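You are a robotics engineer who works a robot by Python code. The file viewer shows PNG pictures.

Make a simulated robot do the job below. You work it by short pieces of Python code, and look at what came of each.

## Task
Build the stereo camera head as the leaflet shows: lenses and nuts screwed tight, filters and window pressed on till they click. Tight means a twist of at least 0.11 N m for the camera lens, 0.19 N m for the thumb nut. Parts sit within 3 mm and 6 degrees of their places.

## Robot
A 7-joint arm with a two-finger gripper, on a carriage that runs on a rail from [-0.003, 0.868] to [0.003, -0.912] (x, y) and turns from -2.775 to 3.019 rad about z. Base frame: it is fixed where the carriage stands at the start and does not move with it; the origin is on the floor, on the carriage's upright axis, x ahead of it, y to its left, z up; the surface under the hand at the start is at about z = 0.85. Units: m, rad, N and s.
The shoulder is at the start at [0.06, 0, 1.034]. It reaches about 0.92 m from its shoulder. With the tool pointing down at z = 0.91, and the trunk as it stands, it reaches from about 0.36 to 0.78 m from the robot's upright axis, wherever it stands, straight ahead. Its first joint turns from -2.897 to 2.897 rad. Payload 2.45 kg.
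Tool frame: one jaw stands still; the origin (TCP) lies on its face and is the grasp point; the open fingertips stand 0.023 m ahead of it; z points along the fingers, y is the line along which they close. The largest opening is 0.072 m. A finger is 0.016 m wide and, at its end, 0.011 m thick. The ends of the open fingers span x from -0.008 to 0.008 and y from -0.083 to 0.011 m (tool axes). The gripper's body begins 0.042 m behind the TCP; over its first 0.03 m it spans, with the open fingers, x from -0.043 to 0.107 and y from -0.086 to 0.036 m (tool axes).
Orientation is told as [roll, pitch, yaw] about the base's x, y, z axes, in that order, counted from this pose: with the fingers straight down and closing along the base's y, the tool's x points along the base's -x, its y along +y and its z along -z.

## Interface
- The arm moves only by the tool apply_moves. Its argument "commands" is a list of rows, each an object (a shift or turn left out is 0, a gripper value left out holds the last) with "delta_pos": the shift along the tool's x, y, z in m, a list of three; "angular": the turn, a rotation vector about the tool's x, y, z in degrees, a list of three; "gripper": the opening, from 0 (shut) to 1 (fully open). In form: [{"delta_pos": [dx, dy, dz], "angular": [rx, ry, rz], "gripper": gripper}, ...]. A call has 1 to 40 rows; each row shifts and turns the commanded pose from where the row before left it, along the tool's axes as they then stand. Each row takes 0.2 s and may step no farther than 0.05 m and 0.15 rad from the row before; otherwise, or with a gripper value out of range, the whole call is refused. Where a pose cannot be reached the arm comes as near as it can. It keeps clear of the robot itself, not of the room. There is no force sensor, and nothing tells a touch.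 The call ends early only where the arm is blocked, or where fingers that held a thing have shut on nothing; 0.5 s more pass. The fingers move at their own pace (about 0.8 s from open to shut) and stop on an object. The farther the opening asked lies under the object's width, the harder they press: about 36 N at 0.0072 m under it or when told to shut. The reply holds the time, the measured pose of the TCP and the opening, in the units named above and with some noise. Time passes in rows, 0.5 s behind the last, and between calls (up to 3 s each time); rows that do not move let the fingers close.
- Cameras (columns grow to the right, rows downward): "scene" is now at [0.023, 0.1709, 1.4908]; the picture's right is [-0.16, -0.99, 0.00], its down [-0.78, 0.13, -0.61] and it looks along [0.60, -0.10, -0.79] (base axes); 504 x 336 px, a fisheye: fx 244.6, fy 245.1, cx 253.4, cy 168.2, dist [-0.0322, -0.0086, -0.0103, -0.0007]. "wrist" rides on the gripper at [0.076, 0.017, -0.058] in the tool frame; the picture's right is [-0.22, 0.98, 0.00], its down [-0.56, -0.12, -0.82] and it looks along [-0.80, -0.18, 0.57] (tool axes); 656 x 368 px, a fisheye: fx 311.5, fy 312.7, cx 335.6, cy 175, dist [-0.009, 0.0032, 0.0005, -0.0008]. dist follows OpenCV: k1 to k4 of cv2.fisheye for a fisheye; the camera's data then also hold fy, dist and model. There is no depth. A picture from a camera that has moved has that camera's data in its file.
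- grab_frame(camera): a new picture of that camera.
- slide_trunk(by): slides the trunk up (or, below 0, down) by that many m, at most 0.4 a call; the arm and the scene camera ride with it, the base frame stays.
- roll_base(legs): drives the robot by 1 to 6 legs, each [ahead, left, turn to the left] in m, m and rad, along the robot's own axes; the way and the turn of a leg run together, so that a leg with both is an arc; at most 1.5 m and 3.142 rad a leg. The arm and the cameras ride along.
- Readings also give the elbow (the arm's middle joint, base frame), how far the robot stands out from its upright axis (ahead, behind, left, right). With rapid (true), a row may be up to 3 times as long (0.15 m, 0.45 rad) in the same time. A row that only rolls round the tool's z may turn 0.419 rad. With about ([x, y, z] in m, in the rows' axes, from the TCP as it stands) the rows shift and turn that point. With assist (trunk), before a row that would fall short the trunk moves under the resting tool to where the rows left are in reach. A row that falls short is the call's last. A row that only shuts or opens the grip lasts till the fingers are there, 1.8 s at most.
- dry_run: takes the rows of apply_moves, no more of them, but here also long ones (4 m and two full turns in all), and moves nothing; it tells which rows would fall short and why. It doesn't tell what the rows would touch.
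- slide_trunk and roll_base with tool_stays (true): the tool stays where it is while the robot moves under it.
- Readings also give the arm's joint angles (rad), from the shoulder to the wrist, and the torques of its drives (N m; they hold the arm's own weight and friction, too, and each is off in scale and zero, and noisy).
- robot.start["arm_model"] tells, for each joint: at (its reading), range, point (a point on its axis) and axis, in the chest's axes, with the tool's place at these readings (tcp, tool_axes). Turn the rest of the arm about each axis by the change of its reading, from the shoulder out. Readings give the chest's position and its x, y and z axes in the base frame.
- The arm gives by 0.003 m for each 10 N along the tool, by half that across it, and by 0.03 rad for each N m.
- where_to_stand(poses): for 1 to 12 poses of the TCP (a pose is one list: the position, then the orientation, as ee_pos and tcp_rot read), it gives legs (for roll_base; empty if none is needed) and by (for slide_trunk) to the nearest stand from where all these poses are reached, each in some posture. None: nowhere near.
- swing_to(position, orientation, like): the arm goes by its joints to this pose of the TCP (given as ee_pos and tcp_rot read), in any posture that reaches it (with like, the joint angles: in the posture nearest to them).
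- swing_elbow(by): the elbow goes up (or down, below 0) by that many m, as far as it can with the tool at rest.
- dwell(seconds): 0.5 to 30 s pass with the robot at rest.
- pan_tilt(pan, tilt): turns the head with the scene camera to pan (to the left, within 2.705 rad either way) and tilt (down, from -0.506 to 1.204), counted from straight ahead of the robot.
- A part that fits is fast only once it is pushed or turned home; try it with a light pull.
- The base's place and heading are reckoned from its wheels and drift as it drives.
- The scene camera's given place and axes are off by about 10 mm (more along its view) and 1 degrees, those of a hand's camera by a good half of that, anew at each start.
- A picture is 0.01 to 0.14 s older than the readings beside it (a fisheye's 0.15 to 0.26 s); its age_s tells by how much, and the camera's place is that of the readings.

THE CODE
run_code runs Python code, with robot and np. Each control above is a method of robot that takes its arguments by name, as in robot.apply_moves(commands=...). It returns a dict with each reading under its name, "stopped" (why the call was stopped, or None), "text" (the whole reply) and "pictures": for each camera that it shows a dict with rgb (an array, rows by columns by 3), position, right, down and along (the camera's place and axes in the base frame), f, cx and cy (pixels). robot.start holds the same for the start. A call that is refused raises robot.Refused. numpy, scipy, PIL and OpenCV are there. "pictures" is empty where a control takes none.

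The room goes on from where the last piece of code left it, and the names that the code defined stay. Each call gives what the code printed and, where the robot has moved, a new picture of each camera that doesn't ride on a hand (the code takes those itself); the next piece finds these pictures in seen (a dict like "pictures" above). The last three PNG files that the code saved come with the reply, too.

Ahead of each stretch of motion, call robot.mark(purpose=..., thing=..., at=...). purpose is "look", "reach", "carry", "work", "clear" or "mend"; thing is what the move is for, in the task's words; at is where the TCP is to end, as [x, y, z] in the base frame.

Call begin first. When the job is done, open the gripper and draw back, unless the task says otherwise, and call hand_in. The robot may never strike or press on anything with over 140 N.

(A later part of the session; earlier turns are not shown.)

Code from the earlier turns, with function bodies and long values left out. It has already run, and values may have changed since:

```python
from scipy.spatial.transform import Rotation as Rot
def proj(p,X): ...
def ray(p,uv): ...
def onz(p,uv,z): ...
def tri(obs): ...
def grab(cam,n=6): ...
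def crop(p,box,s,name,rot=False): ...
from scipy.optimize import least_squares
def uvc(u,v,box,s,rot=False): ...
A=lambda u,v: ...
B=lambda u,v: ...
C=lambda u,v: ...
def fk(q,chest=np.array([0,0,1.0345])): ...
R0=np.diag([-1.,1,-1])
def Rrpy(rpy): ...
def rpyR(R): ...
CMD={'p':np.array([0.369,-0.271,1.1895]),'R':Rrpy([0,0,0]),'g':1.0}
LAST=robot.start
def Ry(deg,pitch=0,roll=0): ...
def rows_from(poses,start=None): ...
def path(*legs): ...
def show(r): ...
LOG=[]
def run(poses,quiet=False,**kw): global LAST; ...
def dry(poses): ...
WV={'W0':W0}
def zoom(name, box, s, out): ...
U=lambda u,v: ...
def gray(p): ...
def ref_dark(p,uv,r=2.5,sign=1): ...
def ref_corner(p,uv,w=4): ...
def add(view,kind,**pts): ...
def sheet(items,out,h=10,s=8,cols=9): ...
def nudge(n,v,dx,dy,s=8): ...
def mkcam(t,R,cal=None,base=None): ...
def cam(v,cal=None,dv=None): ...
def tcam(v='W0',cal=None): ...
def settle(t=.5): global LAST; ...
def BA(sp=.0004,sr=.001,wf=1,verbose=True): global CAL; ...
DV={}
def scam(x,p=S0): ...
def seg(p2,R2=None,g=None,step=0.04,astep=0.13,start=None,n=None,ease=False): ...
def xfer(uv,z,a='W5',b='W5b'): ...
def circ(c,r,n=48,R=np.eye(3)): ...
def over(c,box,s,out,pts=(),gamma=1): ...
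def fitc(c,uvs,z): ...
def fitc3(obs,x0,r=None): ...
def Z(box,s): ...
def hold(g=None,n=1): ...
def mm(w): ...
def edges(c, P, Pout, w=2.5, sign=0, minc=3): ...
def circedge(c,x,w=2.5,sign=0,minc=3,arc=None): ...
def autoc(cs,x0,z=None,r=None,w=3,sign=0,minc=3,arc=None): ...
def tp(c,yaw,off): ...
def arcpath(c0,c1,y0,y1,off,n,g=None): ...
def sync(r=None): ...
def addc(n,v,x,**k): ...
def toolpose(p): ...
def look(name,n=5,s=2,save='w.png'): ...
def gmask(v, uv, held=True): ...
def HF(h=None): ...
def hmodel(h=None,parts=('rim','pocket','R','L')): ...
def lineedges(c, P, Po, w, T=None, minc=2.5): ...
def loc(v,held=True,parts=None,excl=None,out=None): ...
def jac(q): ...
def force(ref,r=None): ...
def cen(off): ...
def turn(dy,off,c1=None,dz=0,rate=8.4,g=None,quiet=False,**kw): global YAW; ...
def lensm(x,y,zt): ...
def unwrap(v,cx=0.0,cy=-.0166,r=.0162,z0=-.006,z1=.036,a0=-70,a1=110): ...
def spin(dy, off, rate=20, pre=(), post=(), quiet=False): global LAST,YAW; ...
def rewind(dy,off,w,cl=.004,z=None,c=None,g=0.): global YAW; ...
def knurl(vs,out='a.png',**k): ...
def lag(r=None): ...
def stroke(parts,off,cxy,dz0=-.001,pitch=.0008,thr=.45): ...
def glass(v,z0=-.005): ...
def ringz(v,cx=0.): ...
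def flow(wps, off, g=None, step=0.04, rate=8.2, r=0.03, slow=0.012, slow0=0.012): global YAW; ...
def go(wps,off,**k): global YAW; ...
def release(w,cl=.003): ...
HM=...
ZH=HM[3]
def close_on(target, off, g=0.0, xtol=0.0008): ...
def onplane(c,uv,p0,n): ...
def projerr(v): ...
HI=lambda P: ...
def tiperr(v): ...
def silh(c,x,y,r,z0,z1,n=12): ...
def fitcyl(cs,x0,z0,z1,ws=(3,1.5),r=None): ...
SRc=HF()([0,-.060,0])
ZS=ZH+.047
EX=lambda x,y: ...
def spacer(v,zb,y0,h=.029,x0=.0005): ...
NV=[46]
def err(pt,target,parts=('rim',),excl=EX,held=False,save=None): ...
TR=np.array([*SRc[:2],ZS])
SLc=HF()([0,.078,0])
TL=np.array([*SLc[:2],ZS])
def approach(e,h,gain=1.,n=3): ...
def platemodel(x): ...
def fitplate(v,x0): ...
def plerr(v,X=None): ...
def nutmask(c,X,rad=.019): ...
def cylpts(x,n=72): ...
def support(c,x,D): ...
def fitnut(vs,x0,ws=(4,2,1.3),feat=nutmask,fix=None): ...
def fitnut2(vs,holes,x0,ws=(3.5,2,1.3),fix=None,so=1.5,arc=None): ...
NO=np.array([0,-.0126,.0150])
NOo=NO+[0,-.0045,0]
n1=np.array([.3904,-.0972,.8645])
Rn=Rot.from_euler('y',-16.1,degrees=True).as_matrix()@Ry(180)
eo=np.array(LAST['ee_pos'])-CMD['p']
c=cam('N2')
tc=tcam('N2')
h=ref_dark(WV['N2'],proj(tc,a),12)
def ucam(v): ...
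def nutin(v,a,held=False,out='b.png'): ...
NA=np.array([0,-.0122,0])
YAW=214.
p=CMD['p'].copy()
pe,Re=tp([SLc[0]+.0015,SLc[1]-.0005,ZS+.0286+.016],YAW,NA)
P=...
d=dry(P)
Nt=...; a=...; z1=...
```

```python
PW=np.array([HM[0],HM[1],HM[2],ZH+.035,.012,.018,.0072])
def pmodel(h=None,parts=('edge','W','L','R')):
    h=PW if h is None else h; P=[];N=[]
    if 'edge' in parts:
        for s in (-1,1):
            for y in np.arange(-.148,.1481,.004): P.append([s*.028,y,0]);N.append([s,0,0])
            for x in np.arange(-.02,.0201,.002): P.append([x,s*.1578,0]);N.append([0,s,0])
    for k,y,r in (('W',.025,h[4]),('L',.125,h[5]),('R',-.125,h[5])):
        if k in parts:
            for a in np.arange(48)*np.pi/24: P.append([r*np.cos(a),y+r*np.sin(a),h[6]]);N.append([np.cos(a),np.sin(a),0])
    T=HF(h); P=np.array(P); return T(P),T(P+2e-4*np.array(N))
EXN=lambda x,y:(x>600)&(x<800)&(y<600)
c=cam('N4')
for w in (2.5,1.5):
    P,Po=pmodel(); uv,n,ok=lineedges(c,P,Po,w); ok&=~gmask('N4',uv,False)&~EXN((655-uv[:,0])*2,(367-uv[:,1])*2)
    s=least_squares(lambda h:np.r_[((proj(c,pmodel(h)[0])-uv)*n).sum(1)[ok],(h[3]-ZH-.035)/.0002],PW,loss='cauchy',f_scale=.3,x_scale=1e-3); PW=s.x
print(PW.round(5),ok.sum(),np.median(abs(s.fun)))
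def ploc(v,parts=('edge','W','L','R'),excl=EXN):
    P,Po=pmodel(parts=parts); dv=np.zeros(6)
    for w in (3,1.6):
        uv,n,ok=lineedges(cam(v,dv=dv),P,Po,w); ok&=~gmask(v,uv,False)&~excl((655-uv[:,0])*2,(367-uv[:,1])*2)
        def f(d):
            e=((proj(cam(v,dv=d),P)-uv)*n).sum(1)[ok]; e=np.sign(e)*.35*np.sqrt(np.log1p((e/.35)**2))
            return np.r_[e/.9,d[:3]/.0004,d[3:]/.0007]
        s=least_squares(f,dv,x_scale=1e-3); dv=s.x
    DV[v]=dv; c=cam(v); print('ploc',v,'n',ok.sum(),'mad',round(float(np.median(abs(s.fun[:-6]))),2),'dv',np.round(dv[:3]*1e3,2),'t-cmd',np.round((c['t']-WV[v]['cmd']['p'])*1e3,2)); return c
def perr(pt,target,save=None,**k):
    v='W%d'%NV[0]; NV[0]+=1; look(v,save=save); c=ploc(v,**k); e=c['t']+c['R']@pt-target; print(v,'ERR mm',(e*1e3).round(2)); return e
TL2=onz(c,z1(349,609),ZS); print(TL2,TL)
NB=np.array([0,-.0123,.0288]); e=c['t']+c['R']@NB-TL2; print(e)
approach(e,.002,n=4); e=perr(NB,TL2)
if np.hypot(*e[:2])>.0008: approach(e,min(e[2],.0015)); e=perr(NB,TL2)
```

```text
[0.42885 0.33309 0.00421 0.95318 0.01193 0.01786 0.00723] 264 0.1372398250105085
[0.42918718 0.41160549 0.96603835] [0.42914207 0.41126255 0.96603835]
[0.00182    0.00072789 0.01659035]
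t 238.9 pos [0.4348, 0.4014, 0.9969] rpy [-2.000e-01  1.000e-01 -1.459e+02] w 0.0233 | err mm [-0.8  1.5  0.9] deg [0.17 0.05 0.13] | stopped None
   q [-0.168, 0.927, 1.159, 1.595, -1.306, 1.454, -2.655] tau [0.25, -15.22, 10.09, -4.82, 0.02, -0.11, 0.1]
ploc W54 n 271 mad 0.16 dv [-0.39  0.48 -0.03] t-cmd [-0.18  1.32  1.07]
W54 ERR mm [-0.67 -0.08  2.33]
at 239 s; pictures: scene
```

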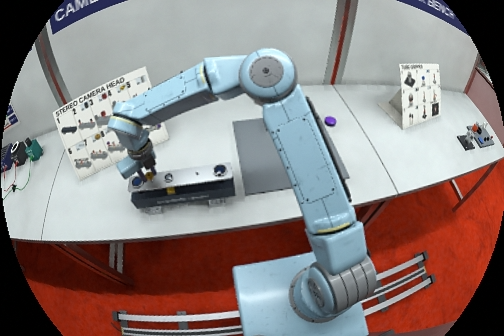

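```python
REF=LAST; robot.mark(purpose='work',thing='thumb nut',at=(CMD['p']+[0,0,-.014]).tolist())
p=CMD['p'].copy(); R=CMD['R']
run([(p+[.0005,0,dz],R,None) for dz in (-.001,-.003,-.005,-.0075)],quiet=True); settle(); print(force(REF)); e=perr(NB,TL2,save='w.png')
```

```text
t 240.5 pos [0.4358, 0.4016, 0.9903] rpy [-2.000e-01  1.000e-01 -1.459e+02] w 0.0233 | err mm [-0.3  1.7  1.8] deg [0.17 0.05 0.13] | stopped None
   q [-0.169, 0.937, 1.15, 1.599, -1.311, 1.438, -2.646] tau [0.92, -15.56, 10.14, -4.49, -0.18, -0.08, 0.13]
[ 0.5 -0.7  0.3]
ploc W55 n 270 mad 0.17 dv [-0.69  0.65 -0.52] t-cmd [0.35 1.54 0.97]
W55 ERR mm [ 0.33  0.12 -5.27]
at 241 s; pictures: scene, w.png
```

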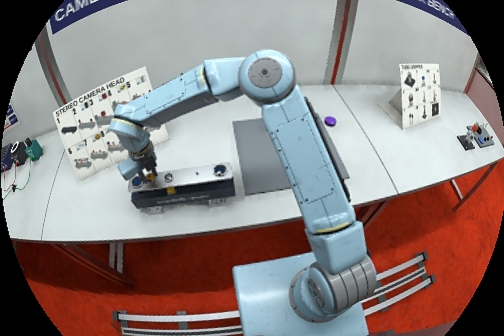

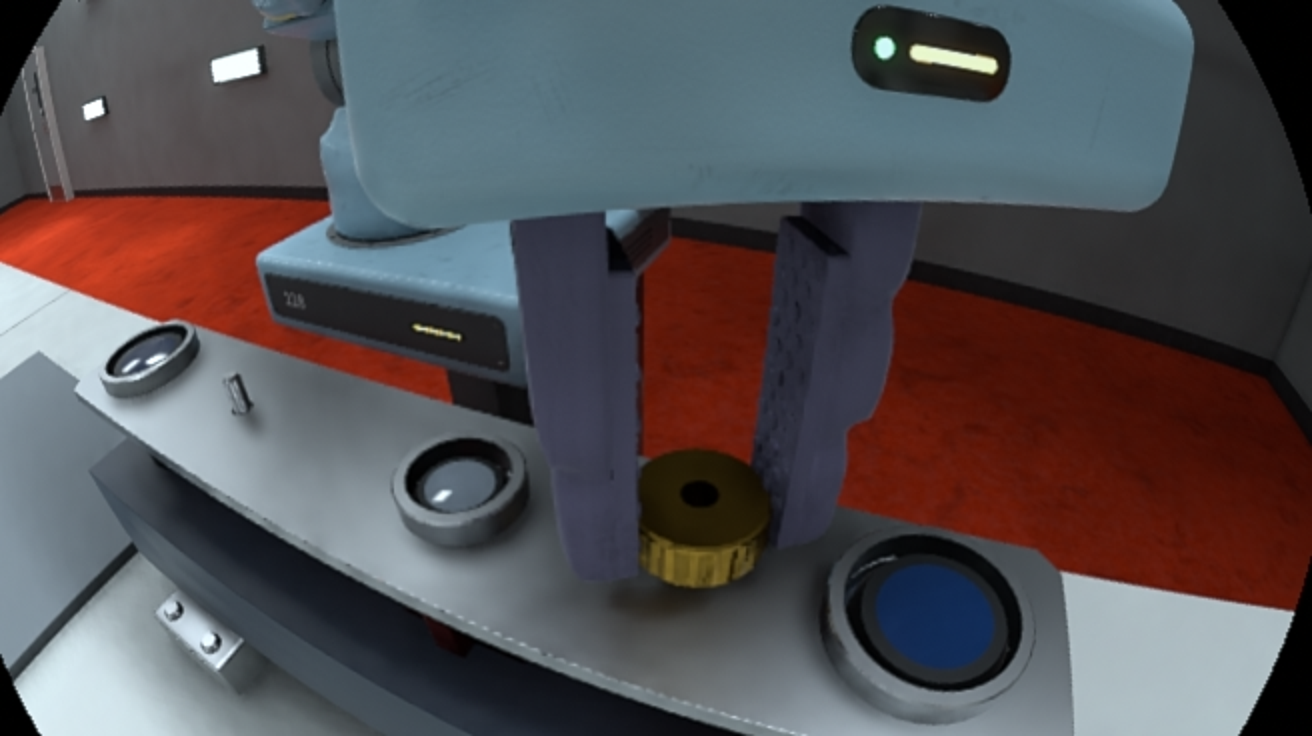

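```python
run(seg(CMD['p']+[-.0002,0,-.0065],step=.0025),quiet=True); settle(); print(force(REF)); e=perr(NB,TL2)
v='W%d'%(NV[0]-1); print(U(699,493),ref_dark(WV[v],U(699,493),13),ref_dark(WV['N3'],U(699,493),13))
over(cam(v),(560,400,900,680),6,'b.png',gamma=.8);
```

```text
t 241.9 pos [0.4345, 0.4016, 0.986] rpy [  -0.4    0.  -146. ] w 0.0221 | err mm [-1.4  1.7  4. ] deg [0.33 0.22 0.01] | stopped None
   q [-0.171, 0.942, 1.148, 1.602, -1.312, 1.429, -2.637] tau [2.36, -13.51, 6.71, -3.49, -0.38, 0.24, 0.13]
[ 2.1 -4.  -5.9]
ploc W56 n 277 mad 0.15 dv [ 0.26  0.73 -0.53] t-cmd [0.16 2.24 3.86]
W56 ERR mm [-0.09  0.94 -8.83]
[305.75 120.75] [307.39221008 119.394588  ] [305.54190475 120.43092236]
at 242 s; pictures: scene, b.png
```

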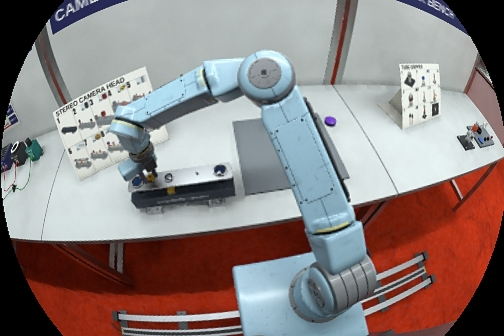

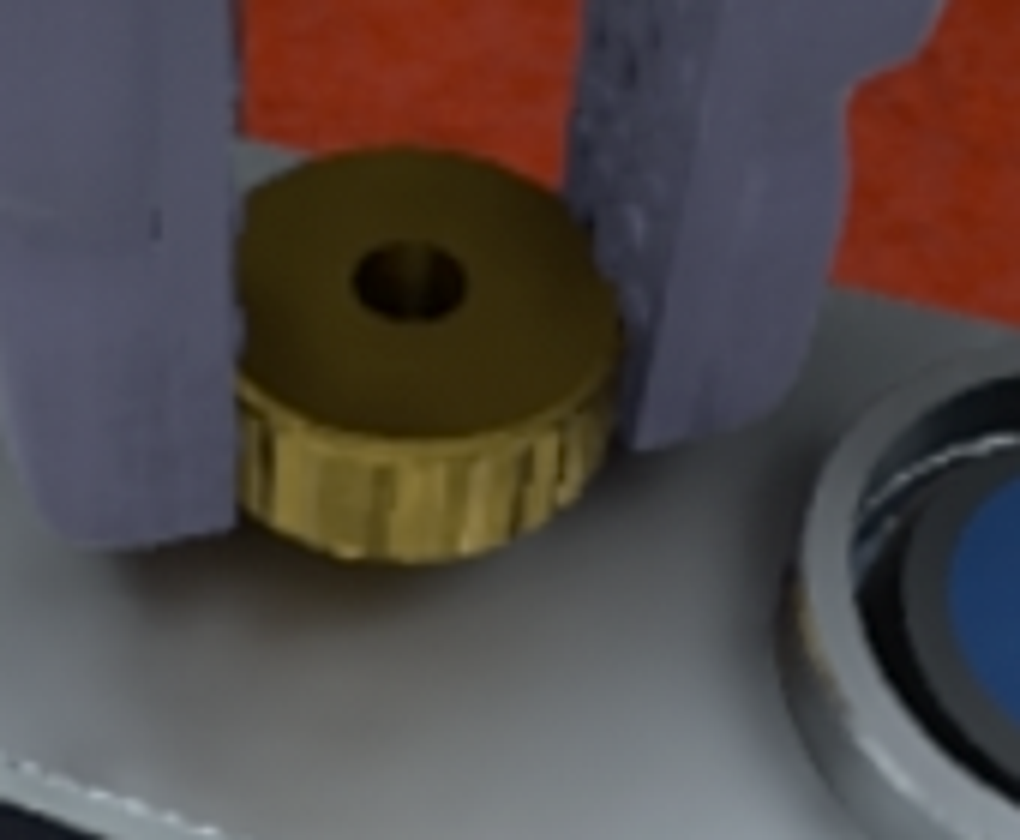

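```python
NA=np.array([0,-.0117,0]); cN=TL2[:2]+[0,-.0004]
turn(-165,NA,cN,dz=.0005,rate=11,rapid=True)
turn(-165,NA,cN,dz=-.0003,rate=12,rapid=True)
z0=LAST['ee_pos'][2]
run(seg([*CMD['p'][:2],z0+.0015],step=.0035)); print(z0,LAST['ee_pos'][2])
look('N5',save=None); over(cam('N5'),(560,400,900,680),6,'b.png',gamma=.8);
```

```text
t 245.3 pos [0.4206, 0.4185, 0.9859] rpy [-0.2 -0.1 49.2] w 0.0221 | err mm [ 0.2 -0.4  3.4] deg [-0.03 -0.2   0.22] | stopped None
   q [-0.342, 0.801, 0.859, 1.592, -1.023, 1.255, 0.182] tau [-0.72, -14.2, 6.56, -4.8, 0.09, -0.19, 0.06]
t 248.4 pos [0.4387, 0.4075, 0.9856] rpy [-1.000e-01 -2.000e-01 -1.156e+02] w 0.0221 | err mm [-1.   1.4  3.4] deg [-0.13  0.13  0.38] | stopped None
   q [-0.639, 0.665, 0.284, 1.574, -0.511, 1.094, 2.716] tau [-1.12, -13.89, 3.38, -5.56, 0.34, -0.02, 0.15]
t 249.0 pos [0.4387, 0.4075, 0.9856] rpy [-1.000e-01 -3.000e-01 -1.156e+02] w 0.0221 | err mm [-1.   1.4 -1.5] deg [-0.23  0.18  0.38] | stopped None
   q [-0.639, 0.665, 0.283, 1.574, -0.511, 1.096, 2.714] tau [-0.35, -18.38, 3.44, -8.63, 0.28, -0.33, 0.12]
0.9856 0.9856
at 249 s; pictures: scene, b.png
```

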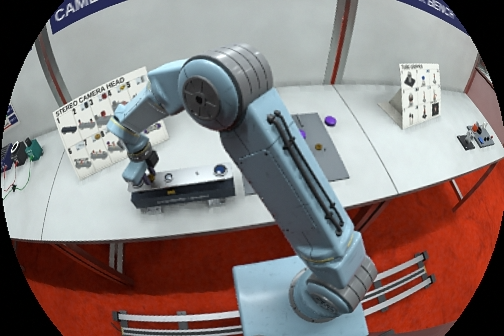

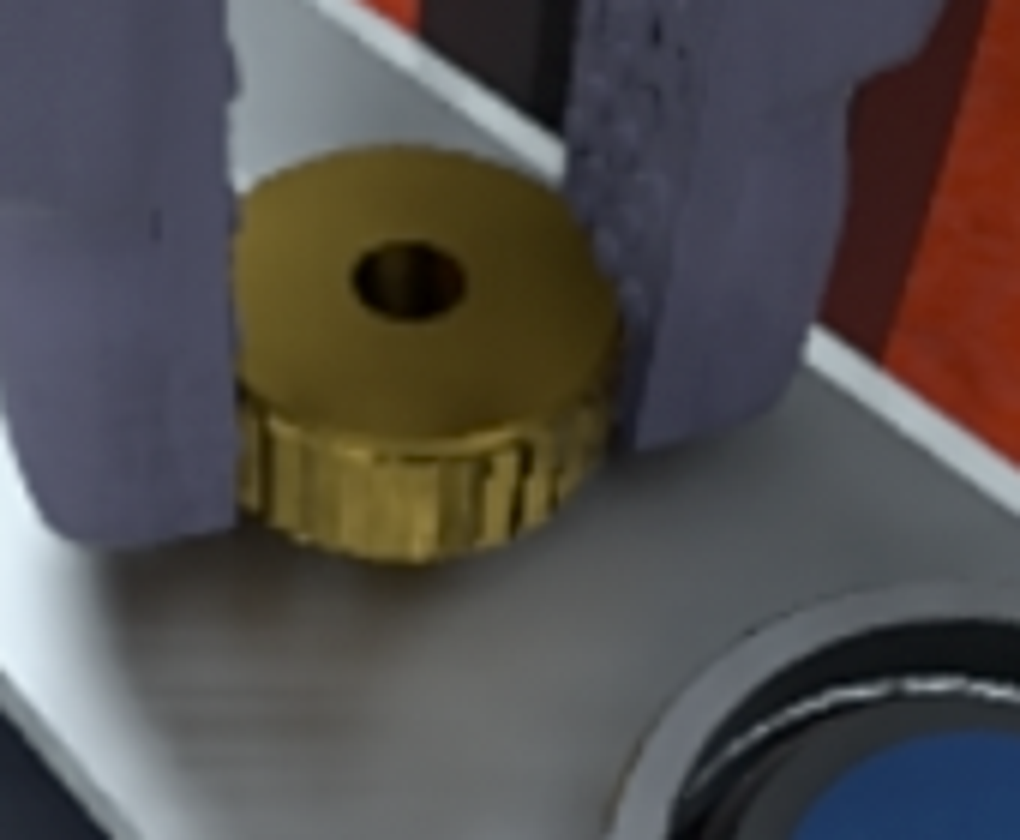

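```python
def rewind2(dy,off,w,cl,z,z2,c):
    global YAW
    c0=cen(off); c0[2]=LAST['ee_pos'][2]-.0005; o=off+[0,-cl,0]; P=[(*tp(c0,YAW,off),None),(*tp(c0,YAW,off),mm(w))]
    c0=np.array([*c0[:2],z]); c1=np.array([*c,z]); y=YAW+dy
    P+=[(*tp(c0,YAW,o),None)]+arcpath(c0,c1,YAW,y,o,int(np.ceil(abs(dy)/17))); c1=np.array([*c,z2])
    P+=[(*tp(c1,y,off),None)]*2+[(*tp(c1,y,off),0.)]
    run(P,rapid=True); YAW=y
rewind2(332,NA,32,.0043,.9860,.9842,cN)
res=stroke([166,166],NA,cN,dz0=-.0003,pitch=.001,thr=.36)
if not res:
    rewind2(332,NA,32,.0043,.9860,.9835,cN)
    res=stroke([132,100,100],NA,cN,dz0=-.0003,pitch=.001,thr=.36)
settle(); look('N6',save=None); c=ploc('N6'); h=ref_dark(WV['N6'],U(697,496),13); print('nut top',onplane(c,h,TL2,c['R'][:,0])[2]-ZH)
over(c,(560,400,900,680),6,'b.png',gamma=.8);
```

```text
t 254.9 pos [0.4364, 0.4028, 0.9873] rpy [   0.3    0.3 -143.5] w 0.0236 | err mm [0.3 1.1 3.1] deg [-0.06 -0.4   0.47] | stopped None
   q [-0.173, 0.951, 1.157, 1.602, -1.34, 1.443, -2.669] tau [-2.21, -14.65, 11.53, -3.75, 0.79, -0.36, 0.16]
t 258.2 pos [0.4194, 0.4191, 0.9859] rpy [-0.1  0.  49.8] w 0.0236 | err mm [-0.8  0.4  2.5] deg [-0.04 -0.04 -0.15] | stopped None
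   q [-0.332, 0.81, 0.876, 1.595, -1.037, 1.26, 0.178] tau [-0.13, -13.69, 6.56, -5.83, -0.32, -0.56, 0.08]
t 261.5 pos [0.4401, 0.408, 0.9858] rpy [ 0.000e+00  1.000e-01 -1.159e+02] w 0.0236 | err mm [0.4 1.9 2.8] deg [ 0.1  -0.05  0.09] | stopped None
   q [-0.618, 0.67, 0.314, 1.576, -0.538, 1.091, 2.742] tau [-1.01, -15.27, 4.09, -5.21, 0.68, 0.0, 0.21]
t 267.4 pos [0.4366, 0.4028, 0.9848] rpy [ 1.000e-01  2.000e-01 -1.438e+02] w 0.0232 | err mm [0.5 1.1 1.3] deg [ 0.09 -0.22  0.19] | stopped None
   q [-0.168, 0.958, 1.168, 1.602, -1.351, 1.452, -2.663] tau [-1.48, -15.11, 11.15, -4.3, 0.48, -0.22, 0.12]
t 270.0 pos [0.4169, 0.4114, 0.9856] rpy [ 0.  0. 84.] w 0.0232 | err mm [-0.7 -1.   2.8] deg [ 0.  0. -0.] | stopped None
   q [-0.274, 0.841, 0.972, 1.621, -1.126, 1.297, -0.368] tau [-1.81, -14.48, 8.5, -5.07, 0.01, -0.86, 0.06]
t 272.2 pos [0.4304, 0.4209, 0.9835] rpy [ -0.2   0.2 -16.1] w 0.0232 | err mm [-2.  -1.6  0.9] deg [-0.17  0.23 -0.1 ] | stopped None
   q [-0.428, 0.771, 0.696, 1.545, -0.88, 1.213, 1.215] tau [-1.01, -15.53, 6.46, -6.38, 0.04, -0.81, 0.13]
t 274.3 pos [0.44, 0.408, 0.9843] rpy [  -0.2   -0.4 -115.7] w 0.0232 | err mm [0.3 1.9 2. ] deg [-0.26  0.38  0.32] | stopped None
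   q [-0.613, 0.677, 0.325, 1.569, -0.546, 1.107, 2.737] tau [-0.32, -15.8, 3.17, -7.78, 0.23, -0.98, 0.23]
t 274.8 pos [0.44, 0.408, 0.9843] rpy [  -0.2   -0.4 -115.7] w 0.0232 | err mm [0.3 1.9 2. ] deg [-0.26  0.38  0.32] | stopped None
   q [-0.613, 0.677, 0.325, 1.569, -0.546, 1.107, 2.737] tau [-0.47, -15.62, 2.75, -7.97, -0.02, -0.9, 0.21]
ploc N6 n 137 mad 0.16 dv [-0.22  0.73 -0.95] t-cmd [0.97 1.72 1.05]
nut top 0.04984909186949271
at 275 s; pictures: scene, b.png
```

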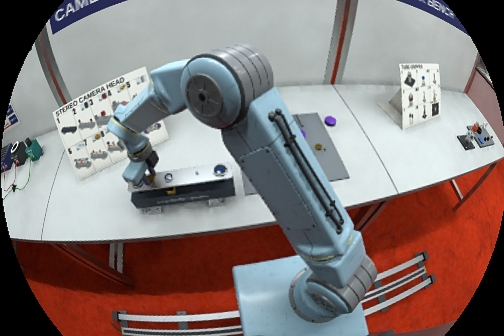

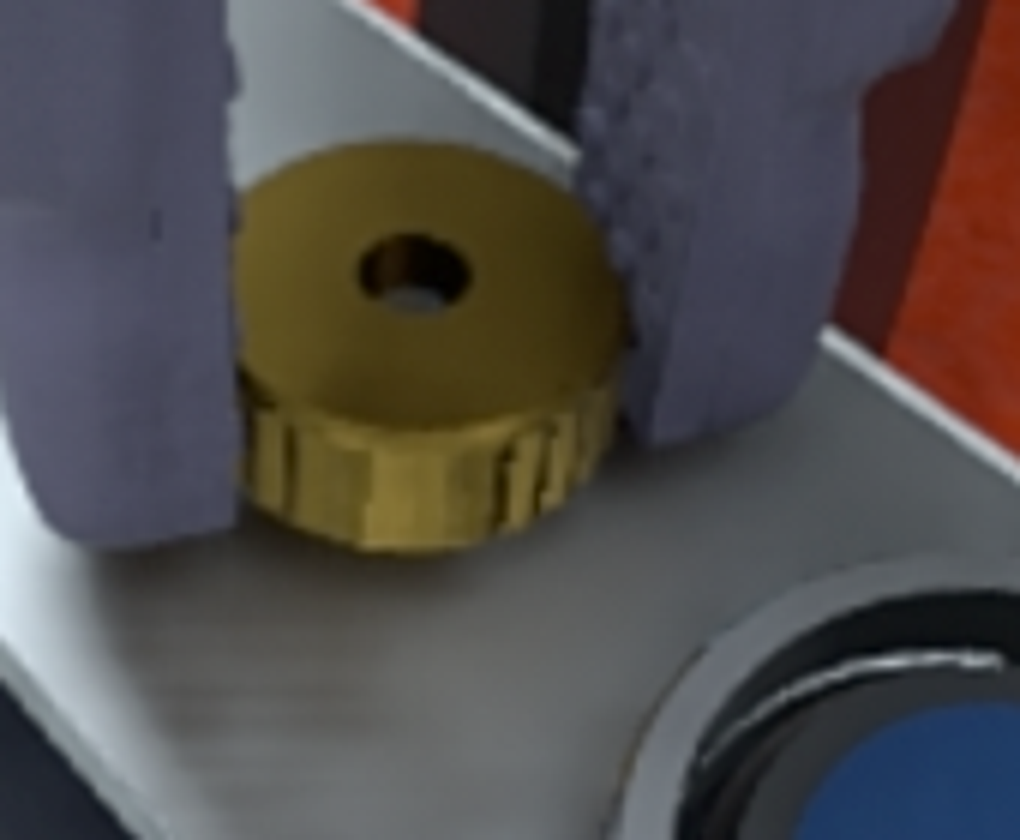

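```python
rewind2(300,NA,32,.0043,.9860,.9832,cN)
res=stroke([100,50,50,50,50],NA,cN,dz0=-.0003,pitch=.001,thr=.36)
settle(); look('N7',save=None); c=ploc('N7'); h=ref_dark(WV['N7'],U(697,496),13); print('nut top',onplane(c,h,TL2,c['R'][:,0])[2]-ZH,YAW)
over(c,(560,400,900,680),6,'b.png',gamma=.8);
```

```text
t 280.2 pos [0.4299, 0.401, 0.9857] rpy [   0.2    0.2 -175.8] w 0.0236 | err mm [-0.1  1.5  2.5] deg [-0.22 -0.19  0.22] | stopped None
   q [-0.173, 0.935, 1.143, 1.623, -1.314, 1.422, -2.098] tau [-1.33, -14.71, 10.08, -5.0, -0.27, -0.9, 0.14]
t 282.4 pos [0.4162, 0.4121, 0.9851] rpy [ 0.2  0.1 84.2] w 0.0236 | err mm [-1.4 -0.3  2.5] deg [-0.09  0.24  0.22] | stopped None
   q [-0.274, 0.845, 0.976, 1.618, -1.127, 1.306, -0.379] tau [-1.04, -14.73, 8.91, -6.63, -0.54, -1.52, 0.09]
t 283.7 pos [0.4211, 0.4213, 0.9849] rpy [-0.1  0.3 34.4] w 0.0236 | err mm [-1.5  0.4  2.4] deg [-0.21  0.2   0.43] | stopped None
   q [-0.353, 0.806, 0.845, 1.576, -1.009, 1.26, 0.424] tau [-0.86, -14.02, 7.12, -6.55, -0.57, -1.18, 0.1]
t 285.2 pos [0.432, 0.4233, 0.9836] rpy [ -0.1   0.  -15.5] w 0.0236 | err mm [-0.4  0.8  1.3] deg [-0.06  0.02  0.53] | stopped None
   q [-0.429, 0.768, 0.693, 1.546, -0.878, 1.211, 1.208] tau [1.73, -14.49, 4.6, -6.28, -0.38, -0.17, 0.15]
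t 286.6 pos [0.4399, 0.417, 0.9846] rpy [ -0.3   0.1 -65.8] w 0.0236 | err mm [0.  1.  2.4] deg [-0.06  0.28  0.17] | stopped None
   q [-0.494, 0.73, 0.543, 1.543, -0.738, 1.161, 1.99] tau [1.36, -15.16, 2.9, -5.88, -0.32, -0.63, 0.12]
t 288.0 pos [0.4396, 0.4078, 0.9844] rpy [  -0.2    0.  -115.7] w 0.0236 | err mm [-0.1  1.7  2.3] deg [0.1  0.21 0.26] | stopped None
   q [-0.597, 0.674, 0.344, 1.578, -0.557, 1.096, 2.752] tau [-0.4, -15.12, 3.46, -5.45, 0.46, -0.13, 0.2]
t 288.5 pos [0.4395, 0.4077, 0.9844] rpy [-1.000e-01  1.000e-01 -1.162e+02] w 0.0236 | err mm [-0.2  1.6  2.3] deg [ 0.15  0.05 -0.2 ] | stopped None
   q [-0.599, 0.672, 0.342, 1.578, -0.555, 1.094, 2.758] tau [-0.2, -14.7, 3.68, -5.47, 0.25, -0.12, 0.15]
ploc N7 n 137 mad 0.18 dv [-0.05 -0.03 -0.81] t-cmd [0.94 1.11 1.99]
nut top 0.04917855624350631 -116.0
at 288 s; pictures: scene, b.png
```

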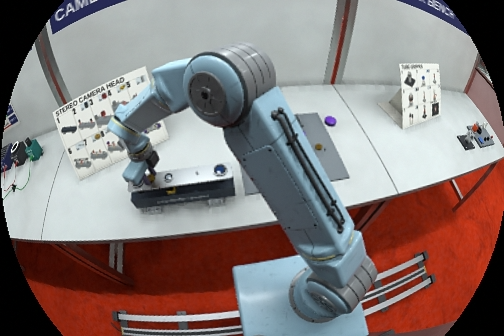

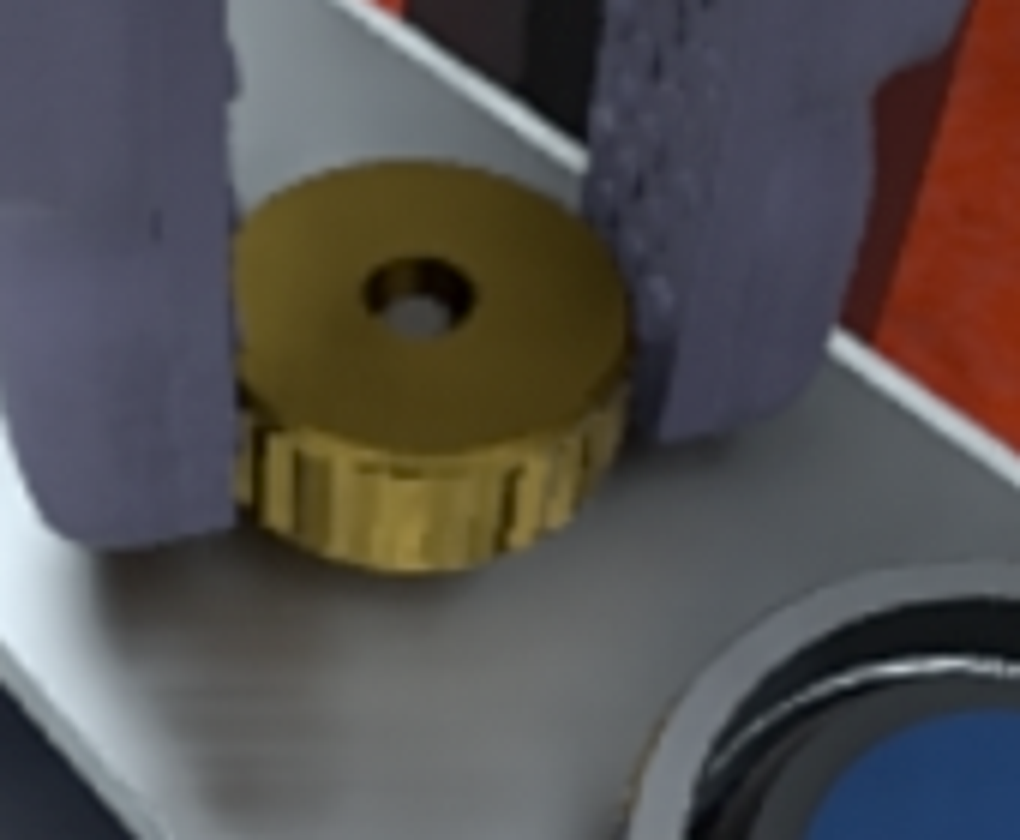

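```python
rewind2(330,NA,32,.0043,.9860,.9826,cN)
res=stroke([130,50,50,50,50],NA,cN,dz0=-.0003,pitch=.001,thr=.36)
settle(); look('N8',save=None); c=ploc('N8'); h=ref_dark(WV['N8'],U(697,496),13); print('nut top',onplane(c,h,TL2,c['R'][:,0])[2]-ZH,YAW)
over(c,(560,400,900,680),6,'b.png',gamma=.8);
```

```text
t 294.3 pos [0.4359, 0.4027, 0.985] rpy [  -0.2    0.3 -145.6] w 0.0231 | err mm [0.2 1.2 2.4] deg [ 0.3  -0.14  0.35] | stopped None
   q [-0.162, 0.965, 1.178, 1.604, -1.358, 1.454, -2.627] tau [-0.49, -14.54, 10.04, -3.92, 0.14, -0.12, 0.12]
t 297.0 pos [0.4173, 0.4117, 0.9843] rpy [-0.3 -0.1 83.8] w 0.0227 | err mm [-0.3 -0.7  2.4] deg [ 0.02 -0.35 -0.18] | stopped None
   q [-0.272, 0.843, 0.977, 1.627, -1.134, 1.295, -0.358] tau [-2.01, -13.21, 8.9, -3.93, 0.4, -0.79, 0.11]
t 298.3 pos [0.4209, 0.4202, 0.9834] rpy [-0.1  0.1 34.4] w 0.0238 | err mm [-1.7 -0.7  1.6] deg [-0.16  0.03  0.43] | stopped None
   q [-0.34, 0.815, 0.866, 1.581, -1.031, 1.265, 0.436] tau [0.16, -13.94, 5.61, -4.93, -0.05, 0.13, 0.35]
t 299.6 pos [0.4315, 0.4237, 0.9835] rpy [ -0.2   0.1 -15.4] w 0.0238 | err mm [-0.9  1.2  1.8] deg [-0.13  0.16  0.64] | stopped None
   q [-0.417, 0.777, 0.712, 1.548, -0.895, 1.211, 1.218] tau [0.62, -16.28, 5.85, -5.85, 0.16, 0.29, 0.33]
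t 300.9 pos [0.4389, 0.4172, 0.9837] rpy [ -0.2   0.1 -65.5] w 0.0238 | err mm [-1.   1.2  2.2] deg [-0.02  0.18  0.45] | stopped None
   q [-0.48, 0.738, 0.569, 1.545, -0.763, 1.166, 2.004] tau [1.05, -16.3, 3.85, -5.92, 0.14, 0.09, 0.34]
t 302.4 pos [0.44, 0.4072, 0.9825] rpy [ 1.000e-01 -1.000e-01 -1.159e+02] w 0.0238 | err mm [0.3 1.1 1.1] deg [-0.1  -0.08  0.09] | stopped None
   q [-0.581, 0.681, 0.374, 1.581, -0.586, 1.093, 2.78] tau [-0.85, -15.82, 4.07, -4.9, 0.82, 0.7, 0.26]
t 302.9 pos [0.44, 0.4071, 0.9825] rpy [ 1.00e-01 -1.00e-01 -1.16e+02] w 0.0238 | err mm [0.3 1.  1.1] deg [-0.1  -0.08 -0.02] | stopped None
   q [-0.581, 0.679, 0.374, 1.581, -0.585, 1.093, 2.782] tau [-0.76, -15.48, 4.49, -5.3, 0.59, 1.0, 0.1]
ploc N8 n 129 mad 0.22 dv [-0.74  0.45  0.39] t-cmd [0.73 1.38 1.02]
nut top 0.04925425656324722 -116.0
at 303 s; pictures: scene, b.png
```

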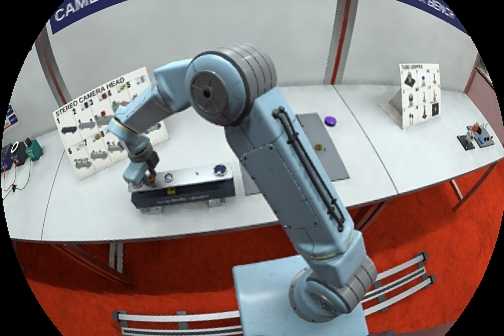

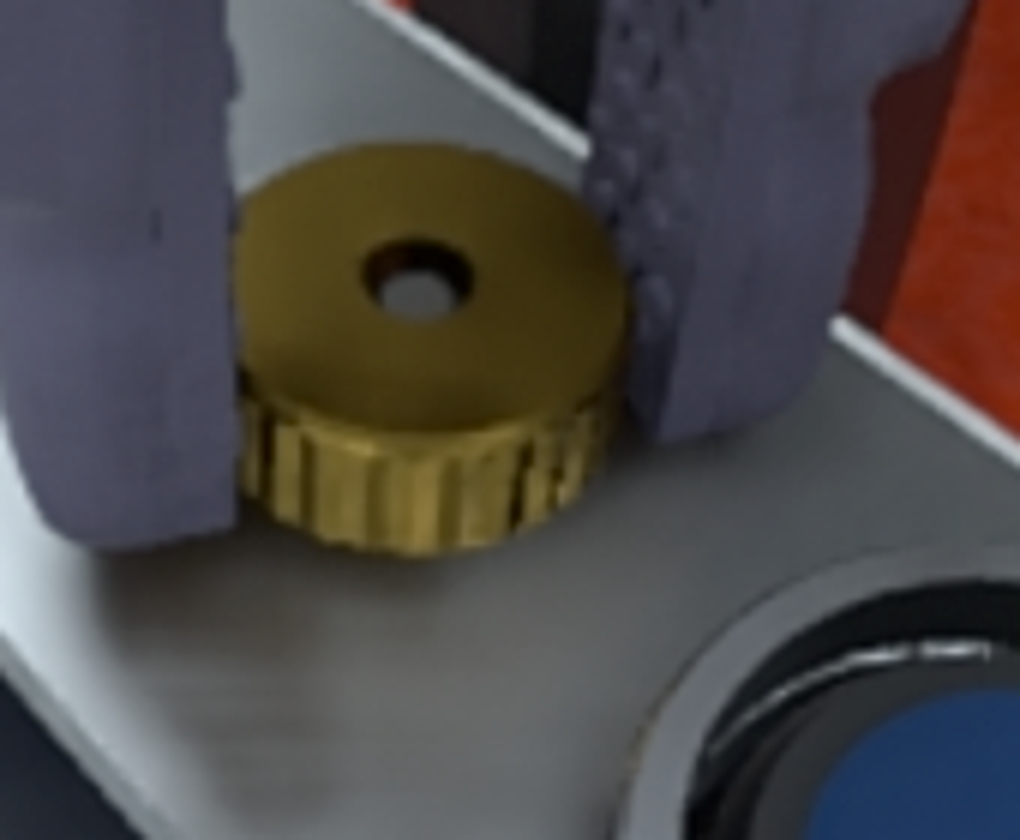

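```python
def wrench(r,ref,pt):
    J=jac(r['joint angles']); R=Rrpy(r['tcp_rot']); d=R@pt
    J[:3]+=np.cross(J[3:].T,d).T
    dt=np.array(r['joint torques'])-ref['joint torques']; w=1/np.array([.5,.5,.35,.35,.1,.1,.045])
    return np.linalg.lstsq(J.T*w[:,None],dt*w,rcond=None)[0]
L=[(np.degrees(rpyR(c['R']))[2],r,c) for c,r in LOG]
for i,(y,r,c) in enumerate(L):
    if 296<r['time_s']<303 or r['time_s'] in (75.3,):
        for y2,r2,c2 in L[:i]:
            if abs(y2-y)<.5 and np.linalg.norm(np.array(r2['ee_pos'])-r['ee_pos'])<.005:
                lg=lambda r,c:np.degrees(Rot.from_matrix(Rrpy(r['tcp_rot'])@c['R'].T).as_rotvec())[2]
                print(r['time_s'],r2['time_s'],round(y),wrench(r,r2,np.array([0,-.012,.018])).round(2),round(lg(r,c),2),round(lg(r2,c2),2))
free=[r['joint torques'][6] for c,r in LOG if c['g']>.1]; print(np.mean(free),np.std(free))
```

```text
75.3 61.7 97 [ 2.51  1.1   0.59 -0.14  0.5  -0.43] 1.2 0.46
297.0 270.0 84 [-2.47 -1.42 -2.15  0.45 -0.1  -0.03] -0.18 -0.0
297.0 282.4 84 [-5.29 -3.6  -2.8   0.32 -0.01  0.03] -0.18 0.22
298.3 283.7 34 [-1.94 -5.39  0.32 -0.14  0.27 -0.2 ] 0.43 0.43
299.6 272.2 -16 [-0.54 -3.8   2.83 -0.35  0.26 -0.2 ] 0.64 -0.1
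299.6 285.2 -16 [-4.43 -1.83  3.28  0.28 -0.33 -0.14] 0.64 0.53
300.9 286.6 -66 [-1.72  0.16  3.38 -0.4   0.24 -0.21] 0.45 0.17
302.4 248.4 -116 [-4.12 -4.24  3.79  0.54 -0.08 -0.17] 0.09 0.38
302.4 249.0 -116 [-6.89 -4.81 -4.5   0.43 -0.33 -0.23] 0.09 0.38
302.4 261.5 -116 [-0.55 -0.82  2.2  -0.45  0.37 -0.06] 0.09 0.09
302.4 274.3 -116 [-6.77 -5.12  1.68 -0.18  0.15 -0.12] 0.09 0.32
302.4 288.0 -116 [-2.06 -0.7   2.55 -0.4   0.33 -0.08] 0.09 0.26
0.1327586206896552 0.046378989871985986
at 303 s; pictures: none, as the robot has not moved
```

```python
def tighten(a,c,side=.004,dz=0):
    global YAW
    o=NA+[0,side,0]; c0=np.array([*c,cen(NA)[2]+dz])
    P=[(*tp(c0,YAW,o),None)]+arcpath(c0,c0,YAW,YAW-a,o,int(np.ceil(a/12))); run(P,rapid=True); YAW-=a; print('lag',lag())
rewind2(100,NA,32,.0043,.9860,.9826,cN); RG=LAST
tighten(50,cN,dz=.0005)
for y2,r2,c2 in L:
    if abs(y2+66)<.5 and np.linalg.norm(np.array(r2['ee_pos'])-LAST['ee_pos'])<.005: print(r2['time_s'],wrench(LAST,r2,np.array([0,-.012,.018])).round(2))
```

```text
t 305.9 pos [0.4316, 0.423, 0.984] rpy [  0.2  -0.1 -15.7] w 0.0238 | err mm [-0.8  0.5  1.4] deg [ 0.15 -0.1   0.3 ] | stopped None
   q [-0.407, 0.778, 0.731, 1.553, -0.915, 1.215, 1.236] tau [-0.21, -15.38, 6.57, -5.02, 0.28, 0.67, 0.13]
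t 307.5 pos [0.4383, 0.4184, 0.9845] rpy [  0.6   0.1 -64.8] w 0.0238 | err mm [2.1 4.1 1.4] deg [ 0.37 -0.53  1.2 ] | stopped None
   q [-0.482, 0.726, 0.569, 1.559, -0.761, 1.147, 2.004] tau [-0.51, -15.53, 4.63, -1.09, 1.72, 3.66, 0.42]
lag 1.197830632839963
286.6 [-10.62  -5.77   6.74  -1.95   1.53  -0.31]
300.9 [-8.88 -5.92  3.34 -1.54  1.28 -0.1 ]
at 307 s; pictures: scene
```

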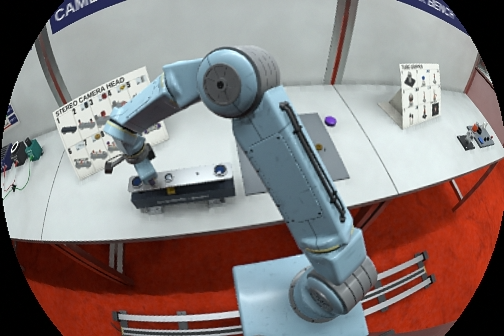

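```python
robot.mark(purpose='clear',thing='thumb nut',at=[*CMD['p'][:2],1.02])
c0=np.array([*cN,.9838]); NAo=NA+[0,-.0058,0]
run([(*tp(c0,YAW,NA),None),(*tp(c0,YAW,NA),mm(32)),(*tp(c0+[0,0,.003],YAW,NA+[0,-.004,0]),None)],quiet=True)
n2=np.array([.5431,-.1452,.871]); robot.mark(purpose='reach',thing='second thumb nut',at=tp([*n2[:2],.886],100,NA)[0].tolist())
c=cen(NAo); P=flow([([c[0],c[1],1.025],YAW+5),([.50,.10,1.01],30),([n2[0],n2[1]-.002,.95],100),([n2[0],n2[1]-.002,.915],100)],NAo,rate=11); P=[(p,R,mm(36) if i>3 else None) for i,(p,R,_) in enumerate(P)]
d=dry(P)
if 'every row' in d['text']:
    run(P,quiet=True,rapid=True); YAW=100.; settle(); look('N9'); c=cam('N9'); a=c['R'].T@(n2-c['t']); print(a)
    h=ref_dark(WV['N9'],proj(c,n2),11); n2b=onz(c,h,.871); print(n2b); fitnut2([c],[h],[*n2b,0,0,.01257,.0098],fix={5:.01257,6:.0098},so=.02)
```

```text
every row is in reach
t 313.4 pos [0.5239, -0.1476, 0.9153] rpy [ 0.2 -0.1 99.9] w 0.0358 | err mm [-2.   2.6  0.3] deg [ 0.08  0.19 -0.08] | stopped None
   q [0.97, 0.887, 0.997, 1.899, -1.243, 1.082, -1.532] tau [0.62, -14.44, 9.04, -4.23, -0.16, -0.22, 0.13]
[ 0.00017561 -0.01858313  0.04402004]
[ 0.54386065 -0.14533357  0.871     ]
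[ 0.5438 -0.1455  0.8713] [0.1 1.6] [12.58  9.79] 53 0.12
at 313 s; pictures: scene, w.png
```

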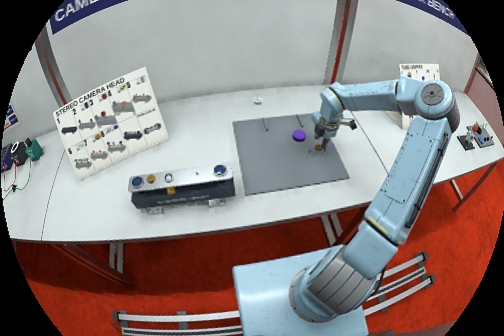

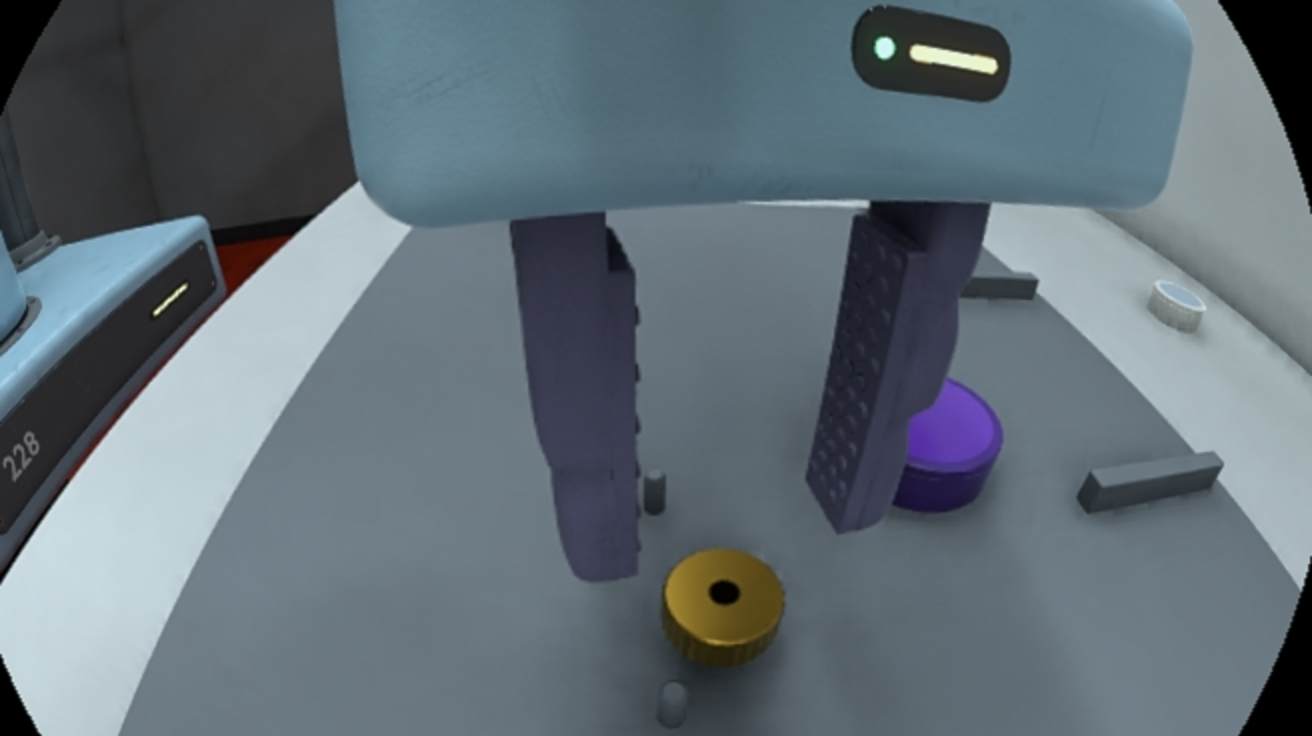

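```python
run(seg(CMD['p']+[.0015,0,-.0293],step=.012,ease=True),quiet=True); settle(); look('N10',save=None); c=cam('N10')
a=c['R'].T@(np.array([.5436,-.1454,.8711])-c['t']); print(a); a2,Nt=nutin('N10',a,out='a.png'); a=(a+a2)/2
d=np.array([a[0],a[1]+.0130,a[2]-.0148]); print(d); assert np.linalg.norm(d)<.009
P=seg(CMD['p']+CMD['R']@d); P+=[(P[-1][0],P[-1][1],0.)]; run(P,quiet=True); settle(); look('N11',save=None); a,Nt=nutin('N11',NO,True,out='a.png'); print(a,cam('N11')['t'][2]-.8711)
if abs(a[0])<.003 and np.degrees(abs(Nt[4]))<3:
    robot.mark(purpose='carry',thing='second thumb nut',at=tp([*SRc[:2],ZS+.0286],210,NA)[0].tolist())
    c=cen(NA); xy=SRc[:2]+[0,-.001]
    go([([c[0],c[1],.97],YAW+8),([.455,.17,1.03],190),([*xy,1.03],210),([*xy,ZS+.0288+.014],210)],NA,slow=.005,slow0=.008); settle(); look('N12'); c=ploc('N12')
    z1=over(c,(590,420,820,700),7,'b.png',[circ(TR,.002,12),circ([*SRc[:2],ZH+.035],.0033,16)],gamma=.8)
```

```text
t 315.1 pos [0.5277, -0.1492, 0.8887] rpy [ 0.2 -0.1 99.9] w 0.0358 | err mm [0.3 1.  3. ] deg [ 0.08  0.19 -0.08] | stopped None
   q [0.941, 0.932, 0.949, 1.895, -1.278, 1.035, -1.489] tau [0.5, -15.13, 9.14, -3.86, -0.11, -0.15, 0.15]
[-0.0010237  -0.01620184  0.0171419 ]
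[ 0.0011 -0.0157 -0.0163] [0.6 0.4] [12.58  9.79] 50 0.1
[-0.00106434 -0.00294647  0.00191844]
t 316.4 pos [0.53, -0.1461, 0.8848] rpy [ 1.000e-01 -1.000e-01  1.002e+02] w 0.0231 | err mm [-0.1  2.6  1. ] deg [0.04 0.12 0.15] | stopped None
   q [0.932, 0.937, 0.944, 1.892, -1.281, 1.031, -1.482] tau [0.16, -14.59, 8.47, -3.45, -0.07, 0.03, 0.12]
[-0.0003 -0.0123 -0.0141] [ 1.  -0.2] [12.57  9.8 ] 36 0.11
[ 0.00026988 -0.01231015  0.01406546] 0.014423458955146962
t 321.2 pos [0.433, 0.2625, 1.0104] rpy [-1.000e-01  2.000e-01 -1.499e+02] w 0.0231 | err mm [-2.4  0.4  1.6] deg [ 0.14 -0.12  0.06] | stopped None
   q [0.244, 0.833, 1.333, 1.934, -1.288, 1.365, -2.604] tau [0.41, -12.19, 10.19, -5.0, 0.04, -0.12, 0.1]
ploc N12 n 182 mad 0.17 dv [-1.07  0.25 -0.18] t-cmd [-2.01  0.39  1.31]
at 321 s; pictures: scene, a.png, w.png, b.png
```

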